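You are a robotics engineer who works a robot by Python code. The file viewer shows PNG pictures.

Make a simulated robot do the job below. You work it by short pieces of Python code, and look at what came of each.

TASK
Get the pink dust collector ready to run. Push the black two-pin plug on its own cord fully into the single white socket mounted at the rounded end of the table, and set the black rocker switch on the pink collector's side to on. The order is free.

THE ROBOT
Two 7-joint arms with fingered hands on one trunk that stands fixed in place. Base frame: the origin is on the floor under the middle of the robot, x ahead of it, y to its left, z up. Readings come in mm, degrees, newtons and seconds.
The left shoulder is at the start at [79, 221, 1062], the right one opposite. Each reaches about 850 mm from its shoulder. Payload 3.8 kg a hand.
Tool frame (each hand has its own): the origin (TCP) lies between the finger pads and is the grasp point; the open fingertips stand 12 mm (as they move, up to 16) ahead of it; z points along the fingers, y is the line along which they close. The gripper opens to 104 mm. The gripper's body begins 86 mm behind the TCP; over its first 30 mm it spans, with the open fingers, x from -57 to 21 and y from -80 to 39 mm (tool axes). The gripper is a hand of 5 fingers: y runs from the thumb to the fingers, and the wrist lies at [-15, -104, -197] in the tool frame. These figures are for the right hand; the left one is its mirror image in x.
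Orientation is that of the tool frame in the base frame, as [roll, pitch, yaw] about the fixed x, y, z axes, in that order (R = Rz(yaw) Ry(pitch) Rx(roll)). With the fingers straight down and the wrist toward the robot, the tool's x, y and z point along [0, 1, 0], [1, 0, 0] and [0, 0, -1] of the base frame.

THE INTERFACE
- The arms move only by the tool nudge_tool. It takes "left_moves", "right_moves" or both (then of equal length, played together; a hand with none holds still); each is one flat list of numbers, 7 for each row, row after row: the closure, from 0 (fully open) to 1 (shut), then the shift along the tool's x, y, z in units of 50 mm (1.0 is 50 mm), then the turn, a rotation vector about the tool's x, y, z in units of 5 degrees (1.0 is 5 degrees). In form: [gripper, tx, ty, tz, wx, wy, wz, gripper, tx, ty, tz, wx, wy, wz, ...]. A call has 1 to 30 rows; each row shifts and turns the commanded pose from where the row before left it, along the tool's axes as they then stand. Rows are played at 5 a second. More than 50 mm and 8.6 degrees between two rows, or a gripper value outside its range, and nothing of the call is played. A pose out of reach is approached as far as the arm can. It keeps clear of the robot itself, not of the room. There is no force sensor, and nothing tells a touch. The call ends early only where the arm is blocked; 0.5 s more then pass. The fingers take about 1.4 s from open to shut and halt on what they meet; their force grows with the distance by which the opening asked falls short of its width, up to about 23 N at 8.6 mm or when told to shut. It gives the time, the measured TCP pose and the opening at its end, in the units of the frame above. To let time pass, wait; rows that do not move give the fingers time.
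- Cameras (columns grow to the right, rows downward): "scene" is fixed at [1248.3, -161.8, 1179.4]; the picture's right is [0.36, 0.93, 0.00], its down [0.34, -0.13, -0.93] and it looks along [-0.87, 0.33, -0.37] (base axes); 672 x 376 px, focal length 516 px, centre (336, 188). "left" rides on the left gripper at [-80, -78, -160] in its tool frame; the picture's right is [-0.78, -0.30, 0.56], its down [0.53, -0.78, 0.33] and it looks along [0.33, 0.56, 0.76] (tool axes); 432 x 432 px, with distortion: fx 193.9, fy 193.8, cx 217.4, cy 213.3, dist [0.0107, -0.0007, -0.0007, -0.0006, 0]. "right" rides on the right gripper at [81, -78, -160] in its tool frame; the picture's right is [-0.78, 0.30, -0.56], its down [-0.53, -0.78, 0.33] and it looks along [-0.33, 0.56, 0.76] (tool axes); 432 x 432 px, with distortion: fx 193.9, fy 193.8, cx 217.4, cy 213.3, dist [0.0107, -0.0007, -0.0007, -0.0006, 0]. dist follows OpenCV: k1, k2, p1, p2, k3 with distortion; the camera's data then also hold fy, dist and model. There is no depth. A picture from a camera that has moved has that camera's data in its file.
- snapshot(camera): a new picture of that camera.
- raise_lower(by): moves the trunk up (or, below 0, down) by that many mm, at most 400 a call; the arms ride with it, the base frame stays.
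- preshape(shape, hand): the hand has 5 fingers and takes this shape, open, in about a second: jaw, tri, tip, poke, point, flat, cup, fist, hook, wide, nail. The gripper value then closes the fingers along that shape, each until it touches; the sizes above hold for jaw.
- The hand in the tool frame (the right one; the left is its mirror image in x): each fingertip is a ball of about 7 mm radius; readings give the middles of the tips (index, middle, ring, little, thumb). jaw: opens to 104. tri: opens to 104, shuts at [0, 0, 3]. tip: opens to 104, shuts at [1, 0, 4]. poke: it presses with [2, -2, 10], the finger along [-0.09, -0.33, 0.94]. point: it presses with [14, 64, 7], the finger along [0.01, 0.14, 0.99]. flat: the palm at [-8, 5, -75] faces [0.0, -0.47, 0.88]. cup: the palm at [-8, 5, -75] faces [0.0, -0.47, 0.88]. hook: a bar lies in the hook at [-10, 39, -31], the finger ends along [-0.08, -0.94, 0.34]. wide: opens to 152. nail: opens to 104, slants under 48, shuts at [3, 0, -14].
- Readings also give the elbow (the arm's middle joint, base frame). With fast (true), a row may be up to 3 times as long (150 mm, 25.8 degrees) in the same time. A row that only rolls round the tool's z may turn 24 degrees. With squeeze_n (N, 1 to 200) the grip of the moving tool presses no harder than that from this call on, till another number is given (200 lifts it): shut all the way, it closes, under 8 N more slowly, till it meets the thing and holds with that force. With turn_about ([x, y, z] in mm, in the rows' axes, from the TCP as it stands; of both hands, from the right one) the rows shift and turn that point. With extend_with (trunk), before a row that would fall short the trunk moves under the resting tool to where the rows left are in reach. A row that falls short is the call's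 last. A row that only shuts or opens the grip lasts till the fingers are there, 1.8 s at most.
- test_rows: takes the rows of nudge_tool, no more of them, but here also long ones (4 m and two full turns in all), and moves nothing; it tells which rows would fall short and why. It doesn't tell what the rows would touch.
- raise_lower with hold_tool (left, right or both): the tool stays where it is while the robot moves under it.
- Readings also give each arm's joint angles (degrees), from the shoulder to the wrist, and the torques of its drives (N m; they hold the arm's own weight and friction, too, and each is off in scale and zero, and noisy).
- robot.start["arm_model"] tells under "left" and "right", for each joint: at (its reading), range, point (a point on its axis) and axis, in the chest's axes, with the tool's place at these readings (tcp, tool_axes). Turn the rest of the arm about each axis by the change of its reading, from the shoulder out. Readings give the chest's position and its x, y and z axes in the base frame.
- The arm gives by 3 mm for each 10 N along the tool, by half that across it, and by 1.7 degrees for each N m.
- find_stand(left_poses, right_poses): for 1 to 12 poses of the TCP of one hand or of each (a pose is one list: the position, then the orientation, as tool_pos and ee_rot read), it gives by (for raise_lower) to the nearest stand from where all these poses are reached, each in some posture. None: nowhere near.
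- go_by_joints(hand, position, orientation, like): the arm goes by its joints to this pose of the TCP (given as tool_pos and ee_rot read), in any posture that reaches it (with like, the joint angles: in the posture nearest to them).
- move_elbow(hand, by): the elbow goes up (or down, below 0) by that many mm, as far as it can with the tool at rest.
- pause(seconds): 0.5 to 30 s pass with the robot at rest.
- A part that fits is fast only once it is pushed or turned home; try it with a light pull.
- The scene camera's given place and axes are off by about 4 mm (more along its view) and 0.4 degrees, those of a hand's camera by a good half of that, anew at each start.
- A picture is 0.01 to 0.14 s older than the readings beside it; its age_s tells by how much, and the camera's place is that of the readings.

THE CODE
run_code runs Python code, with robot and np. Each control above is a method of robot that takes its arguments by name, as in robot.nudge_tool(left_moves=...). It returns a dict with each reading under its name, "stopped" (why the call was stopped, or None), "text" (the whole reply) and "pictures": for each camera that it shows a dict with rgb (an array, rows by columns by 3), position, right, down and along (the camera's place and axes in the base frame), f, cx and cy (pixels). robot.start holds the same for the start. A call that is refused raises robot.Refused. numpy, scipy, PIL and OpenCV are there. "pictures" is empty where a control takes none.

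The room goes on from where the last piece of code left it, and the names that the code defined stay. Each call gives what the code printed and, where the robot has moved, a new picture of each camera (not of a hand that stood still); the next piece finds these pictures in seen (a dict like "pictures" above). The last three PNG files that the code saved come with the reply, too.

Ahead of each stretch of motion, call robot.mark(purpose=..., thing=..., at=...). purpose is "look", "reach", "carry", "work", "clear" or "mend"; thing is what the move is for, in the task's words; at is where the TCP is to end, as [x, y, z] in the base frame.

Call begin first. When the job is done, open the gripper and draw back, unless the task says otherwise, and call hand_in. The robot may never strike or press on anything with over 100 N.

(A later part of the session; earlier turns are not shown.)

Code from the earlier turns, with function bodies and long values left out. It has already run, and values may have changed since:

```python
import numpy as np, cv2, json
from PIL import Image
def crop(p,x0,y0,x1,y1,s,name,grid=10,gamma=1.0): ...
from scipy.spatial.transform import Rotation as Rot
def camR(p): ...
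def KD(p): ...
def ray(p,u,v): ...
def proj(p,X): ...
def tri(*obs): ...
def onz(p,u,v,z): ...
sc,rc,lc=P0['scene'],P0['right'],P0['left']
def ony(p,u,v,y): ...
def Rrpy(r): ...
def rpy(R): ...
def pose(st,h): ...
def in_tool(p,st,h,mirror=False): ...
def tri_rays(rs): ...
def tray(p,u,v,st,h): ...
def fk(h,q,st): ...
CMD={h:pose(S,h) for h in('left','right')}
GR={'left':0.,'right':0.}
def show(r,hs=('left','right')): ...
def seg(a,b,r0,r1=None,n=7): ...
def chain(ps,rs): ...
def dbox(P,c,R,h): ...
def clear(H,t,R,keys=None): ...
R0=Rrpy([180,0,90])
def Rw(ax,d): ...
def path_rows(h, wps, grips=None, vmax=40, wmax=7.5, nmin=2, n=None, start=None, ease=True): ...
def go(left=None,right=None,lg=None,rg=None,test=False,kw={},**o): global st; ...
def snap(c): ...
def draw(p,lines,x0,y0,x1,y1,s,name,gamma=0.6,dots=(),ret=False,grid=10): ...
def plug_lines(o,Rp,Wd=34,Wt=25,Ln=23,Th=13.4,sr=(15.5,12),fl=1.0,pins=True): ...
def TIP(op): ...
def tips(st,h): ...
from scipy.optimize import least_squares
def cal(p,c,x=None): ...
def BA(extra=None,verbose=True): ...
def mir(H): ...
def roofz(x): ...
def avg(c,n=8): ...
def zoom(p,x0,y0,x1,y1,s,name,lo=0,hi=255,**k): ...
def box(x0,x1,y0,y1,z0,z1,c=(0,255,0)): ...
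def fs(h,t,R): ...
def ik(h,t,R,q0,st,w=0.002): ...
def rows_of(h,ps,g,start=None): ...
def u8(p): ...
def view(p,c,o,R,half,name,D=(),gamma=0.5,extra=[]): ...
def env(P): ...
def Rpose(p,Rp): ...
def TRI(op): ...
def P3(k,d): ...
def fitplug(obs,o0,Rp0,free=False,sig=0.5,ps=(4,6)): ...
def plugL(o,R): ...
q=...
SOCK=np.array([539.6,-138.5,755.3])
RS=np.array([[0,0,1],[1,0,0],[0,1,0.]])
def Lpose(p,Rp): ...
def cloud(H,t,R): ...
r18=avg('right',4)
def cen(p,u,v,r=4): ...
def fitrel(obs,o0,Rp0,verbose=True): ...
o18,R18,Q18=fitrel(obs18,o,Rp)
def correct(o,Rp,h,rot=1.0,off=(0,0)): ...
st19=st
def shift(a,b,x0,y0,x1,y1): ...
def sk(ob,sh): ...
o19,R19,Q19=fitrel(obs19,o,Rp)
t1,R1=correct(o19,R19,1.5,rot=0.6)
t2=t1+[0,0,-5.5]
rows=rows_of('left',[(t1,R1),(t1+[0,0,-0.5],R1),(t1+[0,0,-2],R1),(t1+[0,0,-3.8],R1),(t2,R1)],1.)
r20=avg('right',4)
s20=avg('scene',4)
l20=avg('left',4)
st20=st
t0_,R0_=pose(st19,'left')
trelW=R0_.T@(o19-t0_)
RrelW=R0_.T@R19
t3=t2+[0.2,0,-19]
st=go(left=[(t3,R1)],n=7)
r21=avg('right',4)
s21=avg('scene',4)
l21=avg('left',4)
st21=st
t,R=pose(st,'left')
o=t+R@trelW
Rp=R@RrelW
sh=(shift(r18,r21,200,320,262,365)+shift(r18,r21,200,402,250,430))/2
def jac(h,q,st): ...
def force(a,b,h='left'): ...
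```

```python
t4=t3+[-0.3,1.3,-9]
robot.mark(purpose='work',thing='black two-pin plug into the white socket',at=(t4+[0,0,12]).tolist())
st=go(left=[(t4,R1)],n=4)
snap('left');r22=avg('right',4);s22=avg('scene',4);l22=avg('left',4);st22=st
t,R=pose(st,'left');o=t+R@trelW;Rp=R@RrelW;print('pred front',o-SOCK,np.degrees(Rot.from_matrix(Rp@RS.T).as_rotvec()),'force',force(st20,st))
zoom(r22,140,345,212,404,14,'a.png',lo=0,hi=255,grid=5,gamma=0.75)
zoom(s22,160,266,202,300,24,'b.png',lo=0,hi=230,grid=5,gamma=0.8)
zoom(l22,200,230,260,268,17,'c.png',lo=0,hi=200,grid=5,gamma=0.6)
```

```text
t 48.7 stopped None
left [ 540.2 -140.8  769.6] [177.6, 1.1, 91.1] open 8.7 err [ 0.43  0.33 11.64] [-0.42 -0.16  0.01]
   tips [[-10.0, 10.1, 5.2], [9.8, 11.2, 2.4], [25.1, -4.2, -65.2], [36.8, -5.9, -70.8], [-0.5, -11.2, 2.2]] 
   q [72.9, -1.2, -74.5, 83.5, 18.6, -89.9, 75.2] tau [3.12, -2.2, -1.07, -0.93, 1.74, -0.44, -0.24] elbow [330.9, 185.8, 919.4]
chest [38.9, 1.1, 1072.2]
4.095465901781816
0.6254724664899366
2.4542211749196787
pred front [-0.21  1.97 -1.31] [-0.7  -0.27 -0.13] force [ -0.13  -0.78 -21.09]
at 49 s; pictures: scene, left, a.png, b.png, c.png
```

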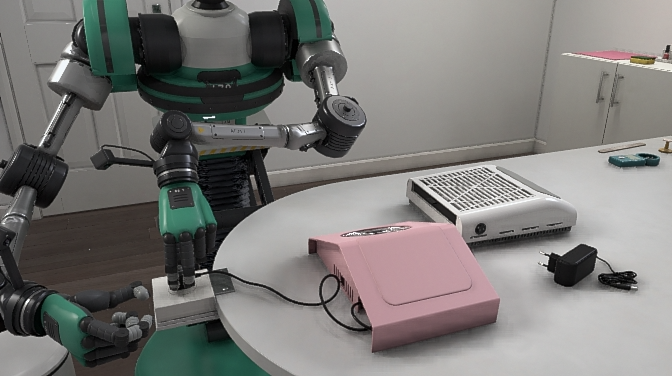

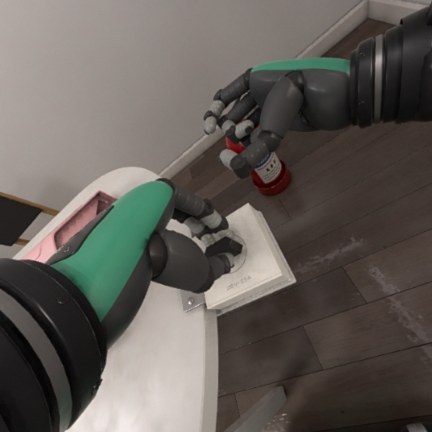

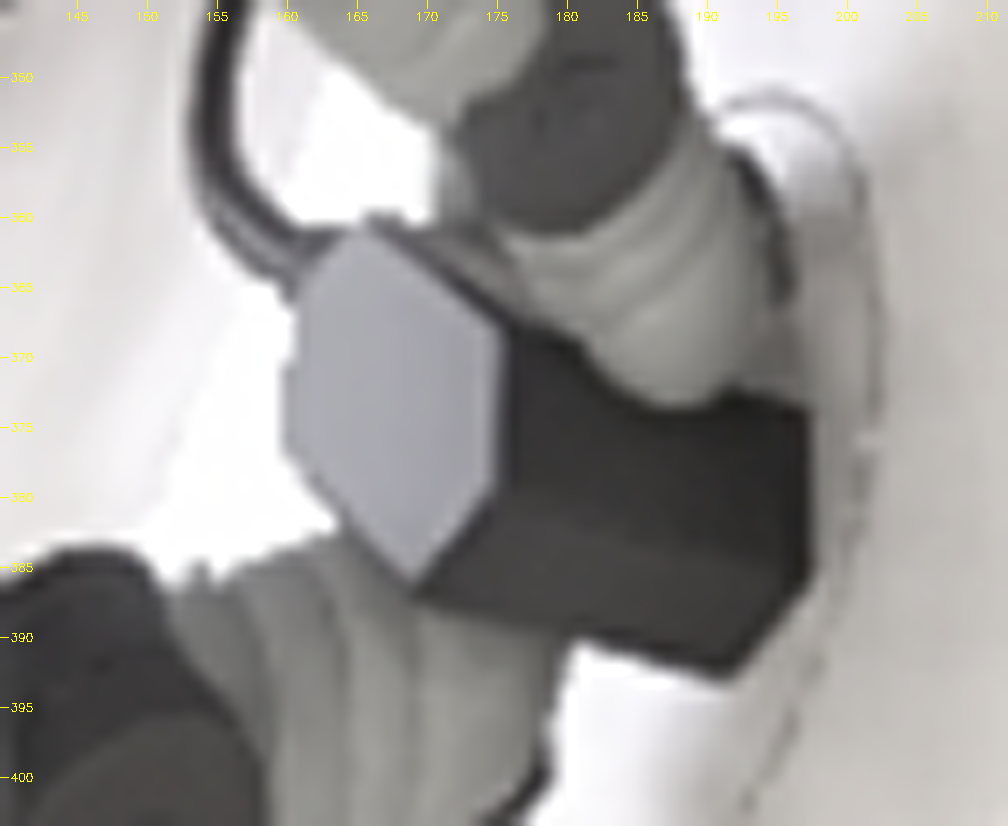

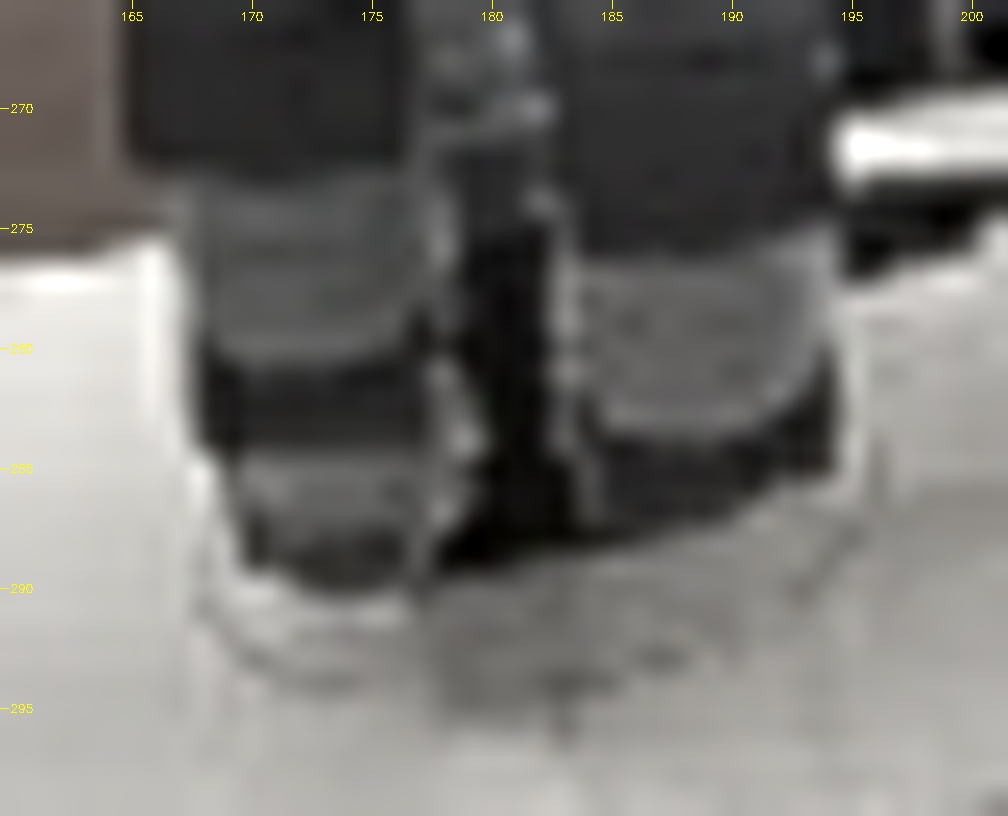

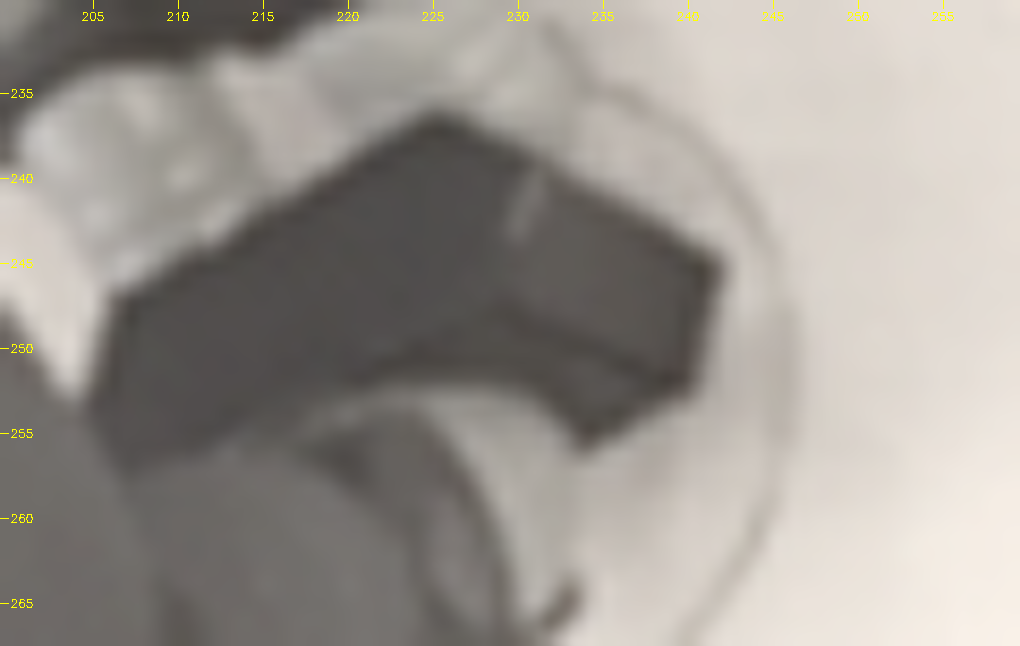

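```python
def ringfit(p,q0,rad=None):
    g=p['rgb'].astype(float).mean(2)
    from scipy.ndimage import map_coordinates
    out=[]
    for a in np.radians(np.arange(0,360,6)):
        rr=np.linspace(16,25,46);P=SOCK+np.c_[rr*np.cos(a),rr*np.sin(a),0*rr];uv=proj(q0,P)
        v=map_coordinates(g,[uv[:,1],uv[:,0]],order=3,mode='nearest');k=np.argmin(v)
        if v.min()>60 and 4<k<41 and min(v[:k].max(),v[k:].max())-v[k]>10: out.append((a,rr[k],uv[k]))
    return out
a18=ringfit(r18,Q18[0]);RAD=np.median([r for a,r,u in a18]);print(RAD,len(a18))
def recam(p,q0):
    pts_=ringfit(p,q0);U=np.array([u for a,r,u in pts_])
    def mk(x): q=dict(q0);q['cx']=q0['cx']+x[0];q['cy']=q0['cy']+x[1];q['rgb']=u8(p)['rgb'];return q
    f=lambda x:[np.linalg.norm((onz(mk(x),*u,SOCK[2])-SOCK)[:2])-RAD for u in U]
    s=least_squares(f,[0,0],loss='cauchy',f_scale=0.3);print('shift',s.x,len(U),np.median(np.abs(s.fun)));return mk(s.x)
recam(r18,Q18[0])
q22=recam(r22,Q18[0])
DIM=np.array([32.7,23.4,22.85,12.6])
def gap(q,ob):
    def f(x):
        Rp=Rot.from_rotvec(np.radians(x[3:6])).as_matrix()@RS
        return np.concatenate([x[:2]/0.3,x[3:]/1.]+[(proj(q,SOCK+x[:3]+Rp@P3(k,DIM))[0]-uv)/0.5 for k,uv in ob])
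    s=least_squares(f,np.zeros(6));print('plug rel',s.x,np.round(s.fun[5:]*0.5,1))
gap(q22,[('-bt',(175.7,368)),('-br',(174.8,379.8)),('-bu',(169,387)),('+bu',(159.7,376.5)),('+bt',(166,360)),('-ft',(197.5,373.7)),('-fr',(197.5,386)),('-fu',(191.8,393.3))])
draw(q22,plugL(SOCK,RS),145,345,212,404,15,'a.png',gamma=0.7,grid=5)
q=dict(Q18[1]);q['rgb']=u8(s22)['rgb'];draw(q,plugL(SOCK,RS),160,266,202,300,24,'b.png',gamma=0.7,grid=5)
```

```text
20.4 56
shift [ 0.14 -0.09] 56 0.12292404926555278
shift [ 1.88 -1.08] 14 0.11198015866347433
plug rel [-0.32 -0.06 -0.43 -0.33 -0.59 -0.29] [ 0.1  0.1 -0.1 -0.2  0.1  0.2 -0.2 -0.  -0.1 -0.3  0.1  0.7 -0.1 -0.4  0.3 -0.5]
at 49 s; pictures: a.png, b.png
```

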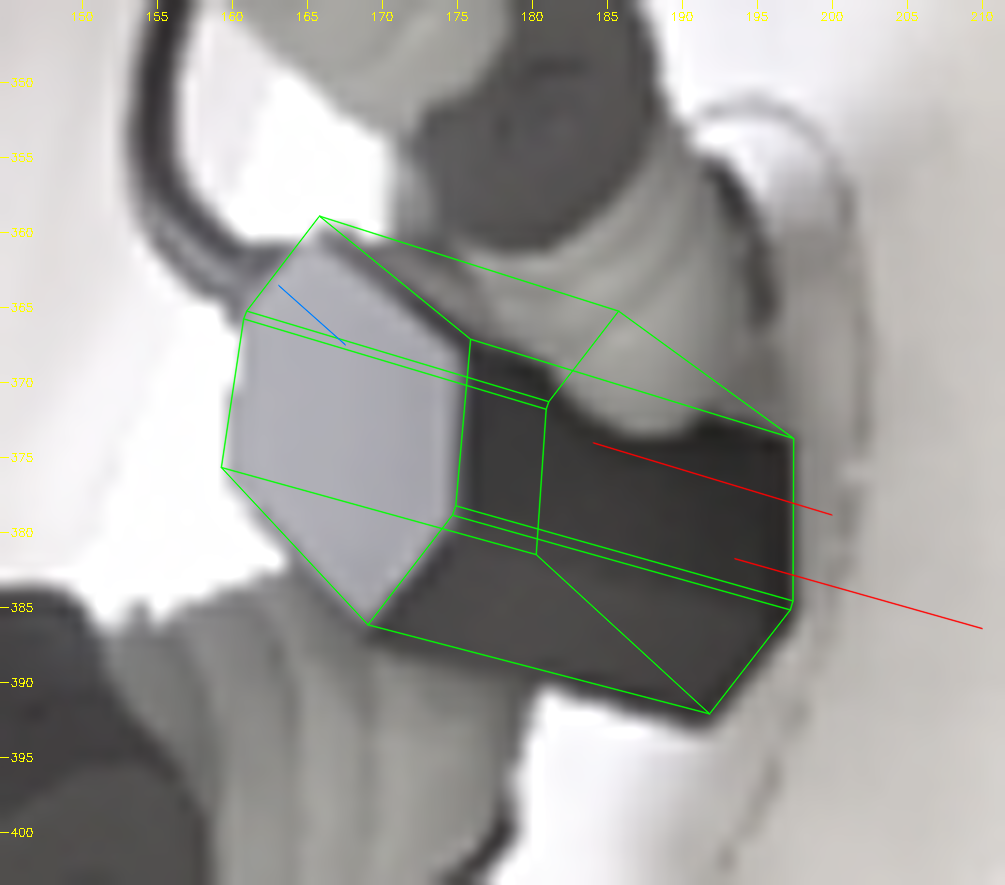

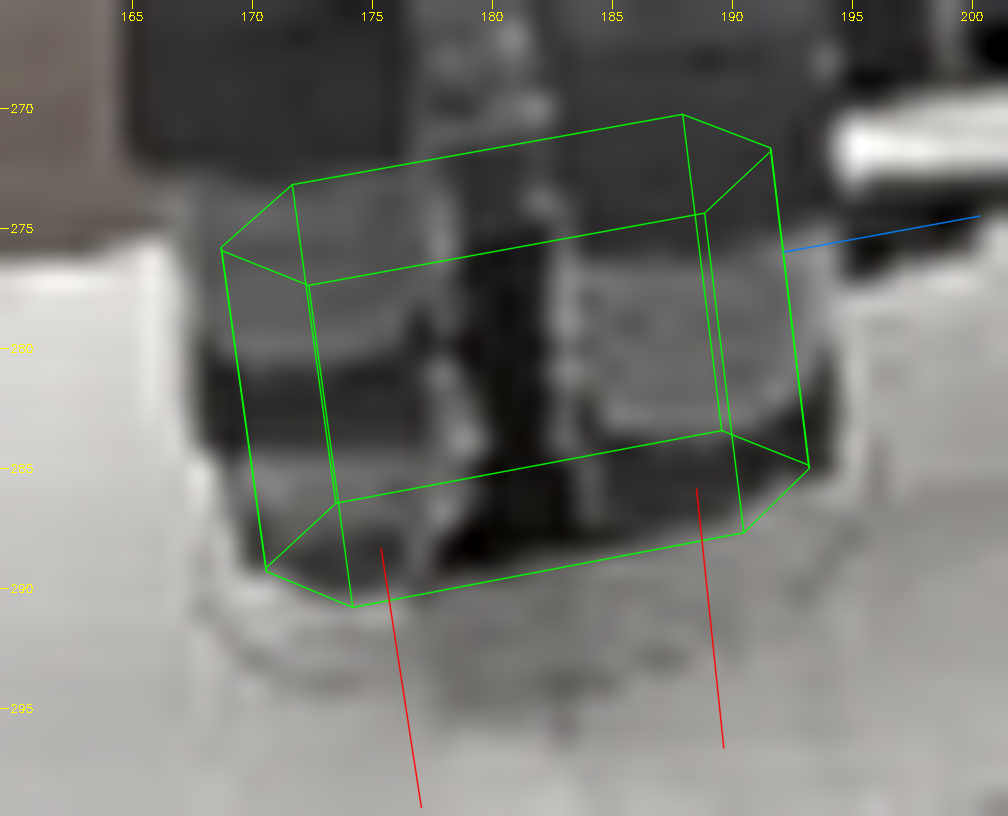

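```python
t5=t4+[0.2,-0.3,10]
tE=np.array([525,-105,885.]);RE=Rw('z',-12)@R0
robot.mark(purpose='clear',thing='black two-pin plug',at=tE.tolist())
rows=rows_of('left',[(t4+[0.1,-0.15,5.5],R1),(t5,R1),(t5,R1)],1.)+[0.66,0,0,0,0,0,0]
GR['left']=0.66
up,pp=path_rows('left',[(t5+[0,0,35],R1),(tE,RE)],[0.55,0.0],vmax=24,start=(t5,R1))
print(robot.test_rows(left_moves=rows+up)['text'])
st=robot.nudge_tool(left_moves=rows+up);CMD['left']=(tE,RE);GR['left']=0.;show(st)
snap('left');r23=avg('right',4);s23=avg('scene',4);l23=avg('left',4);st23=st
q23=recam(r23,Q18[0])
draw(q23,plugL(SOCK,RS),145,345,212,415,13,'a.png',gamma=0.7,grid=5)
q=dict(Q18[1]);q['rgb']=u8(s23)['rgb'];draw(q,plugL(SOCK,RS),160,262,206,300,22,'b.png',gamma=0.7,grid=5)
crop(u8(s23),140,200,520,370,3,'c.png',grid=0)
```

```text
every row is in reach
left fingertips at the last pose, as now bent (base frame): [[533.0, -117.0, 881.0], [538.0, -97.0, 882.0], [526.0, -80.0, 951.0], [527.0, -67.0, 956.0], [514.0, -103.0, 883.0]]
t 52.6 stopped None
left [ 523.6 -103.5  886.9] [179.9, 0.3, 78.2] open 100.0 err [-1.4  1.5  1.9] [-0.31 -0.04  0.2 ]
   tips [[-8.8, 54.8, 3.4], [8.9, 58.1, 3.7], [24.7, -6.4, -55.2], [37.5, -8.5, -61.3], [0.1, -58.2, 2.3]] 
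   q [81.5, 7.2, -64.9, 98.7, 34.4, -97.5, 60.6] tau [13.91, -4.24, 6.4, 1.89, -0.49, 0.3, -0.12] elbow [354.6, 232.3, 961.1]
right [ 646.2 -177.8  797. ] [-175.7, -87.8, 87.7] open 46.8 err [1.2 0.2 2. ] [-0.2   0.16 -0.  ]
   tips [[0.8, 29.2, -13.4], [-8.4, -4.2, -47.7], [-24.8, -7.3, -55.9], [-35.4, -8.8, -62.8], [0.5, -32.1, -13.3]] 
   q [42.6, 31.5, -20.9, 60.6, 129.9, -54.6, -8.5] tau [9.23, 4.8, 4.01, 9.36, 0.83, -0.05, 0.05] elbow [224.3, -362.1, 852.1]
chest [41.5, -0.2, 1071.5]
1.2134419385540485
0.6776597148167647
4.327929253263381
shift [0.02 0.67] 42 0.1369674943762842
at 53 s; pictures: scene, left, a.png, b.png, c.png
```

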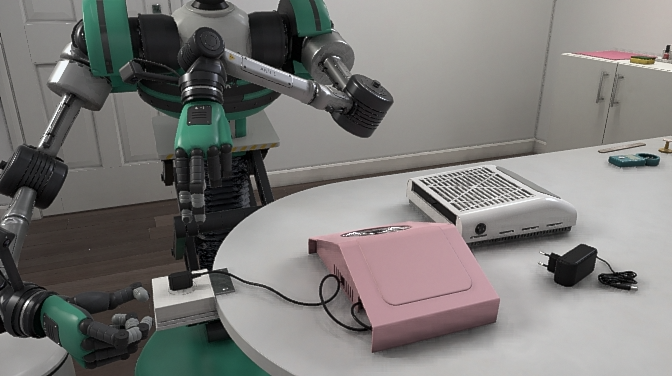

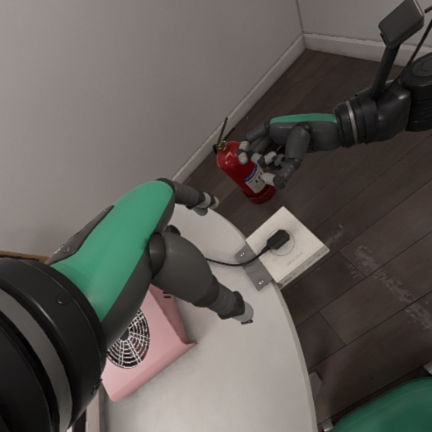

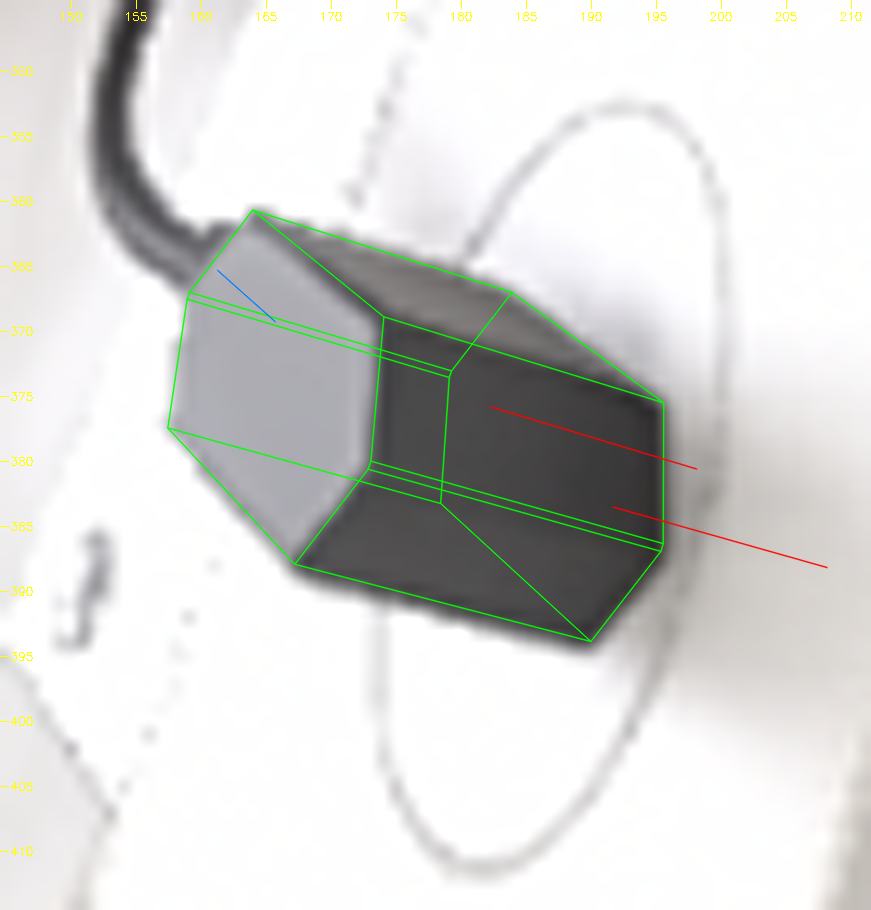

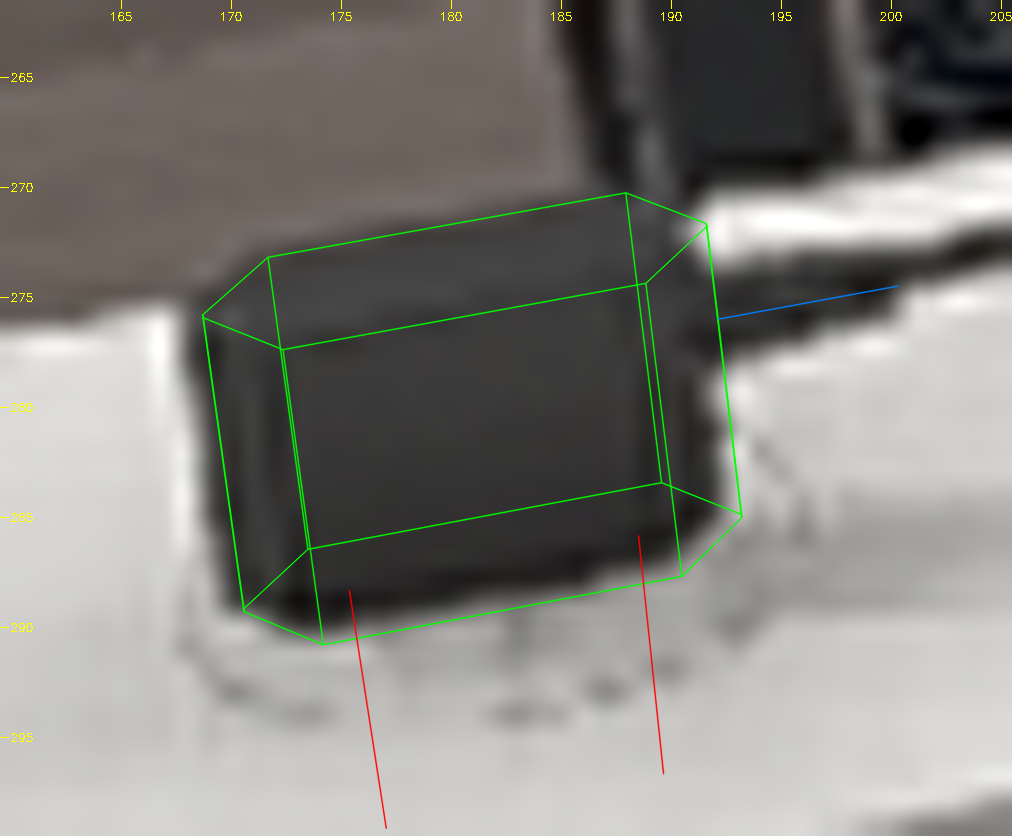

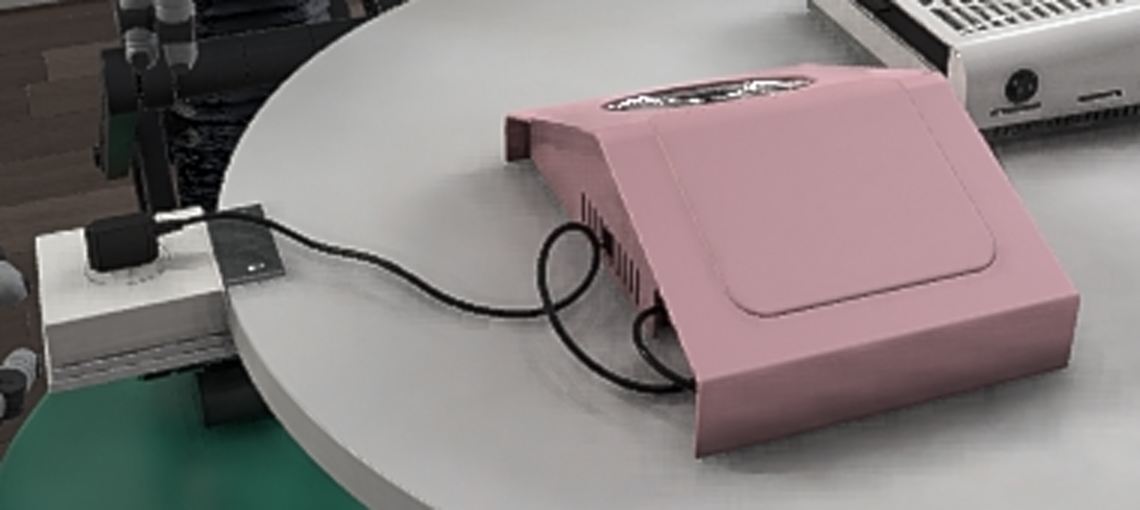

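```python
tF=np.array([625,-250,860.]);RF=Rw('x',68)@R0
robot.mark(purpose='clear',thing='white socket',at=tF.tolist())
r=go(right=[(tF,RF)],rg=[0.0],test=True,vmax=25)
if 'every row' in r['text']: st=go(right=[(tF,RF)],rg=[0.0],vmax=25)
snap('scene');s24=avg('scene',4);r24=avg('right',2)
d=np.abs(s24['rgb']-sc['rgb']).sum(2)
Image.fromarray(cv2.resize(np.clip(d*2,0,255).astype(np.uint8)[130:376,130:672],None,fx=2,fy=2)).save('a.png')
crop(u8(s24),150,255,240,320,10,'b.png',grid=0,gamma=0.8)
print(onz(cal(s24,'scene'),371.7,352.3,751.5),onz(cal(sc,'scene'),376.5,352,751.5))
```

```text
6 every row is in reach
right fingertips at the last pose, as now bent (base frame): [[655.0, -262.0, 868.0], [621.0, -297.0, 871.0], [618.0, -311.0, 859.0], [616.0, -321.0, 852.0], [593.0, -262.0, 868.0]]
t 54.5 stopped None
right [ 624.1 -250.1  861.5] [-179.8, -67.8, 89.9] open 96.5 err [-0.9 -0.1  1.5] [-0.2   0.08  0.09]
   tips [[0.8, 55.6, 3.2], [-8.4, -4.2, -47.7], [-24.8, -7.3, -55.9], [-35.4, -8.8, -62.8], [0.3, -58.9, 2.0]] 
   q [42.8, 53.9, -23.9, 81.1, 120.0, -48.9, 8.3] tau [8.61, 7.55, 5.68, 5.84, 0.73, 0.17, -0.03] elbow [189.1, -450.0, 915.3]
chest [41.8, -0.3, 1071.0]
0.6244892619496846
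7.66449027634888
[770.91  66.83 751.5 ] [772.53  72.61 751.5 ]
at 55 s; pictures: scene, right, a.png, b.png
```

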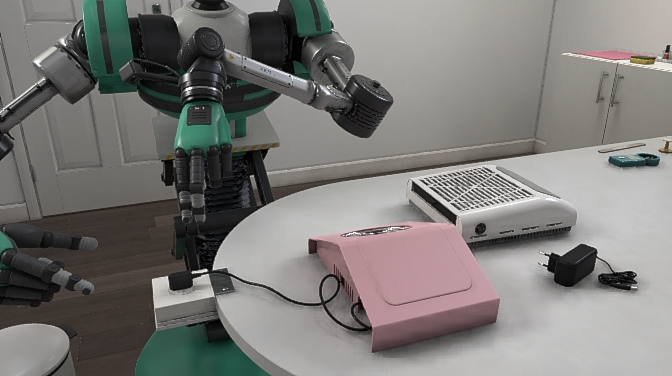

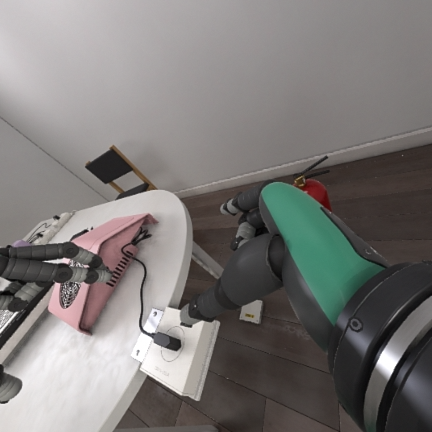

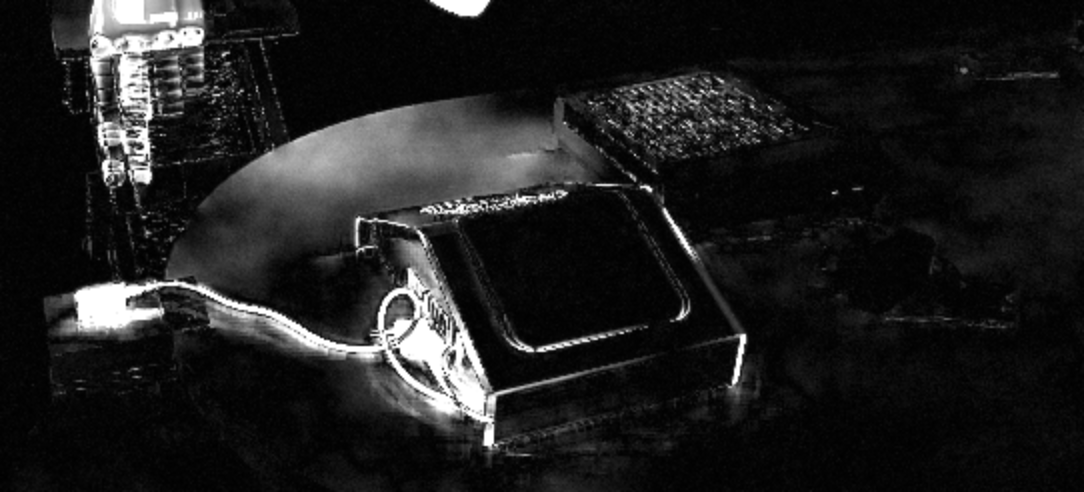

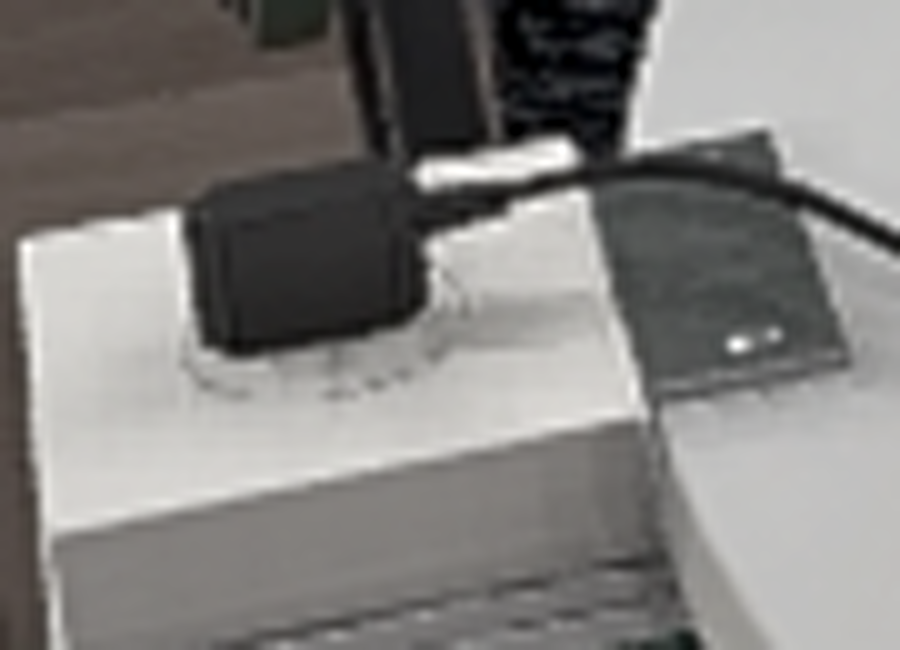

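Request:
hand_in()

```text
Handed in.
```

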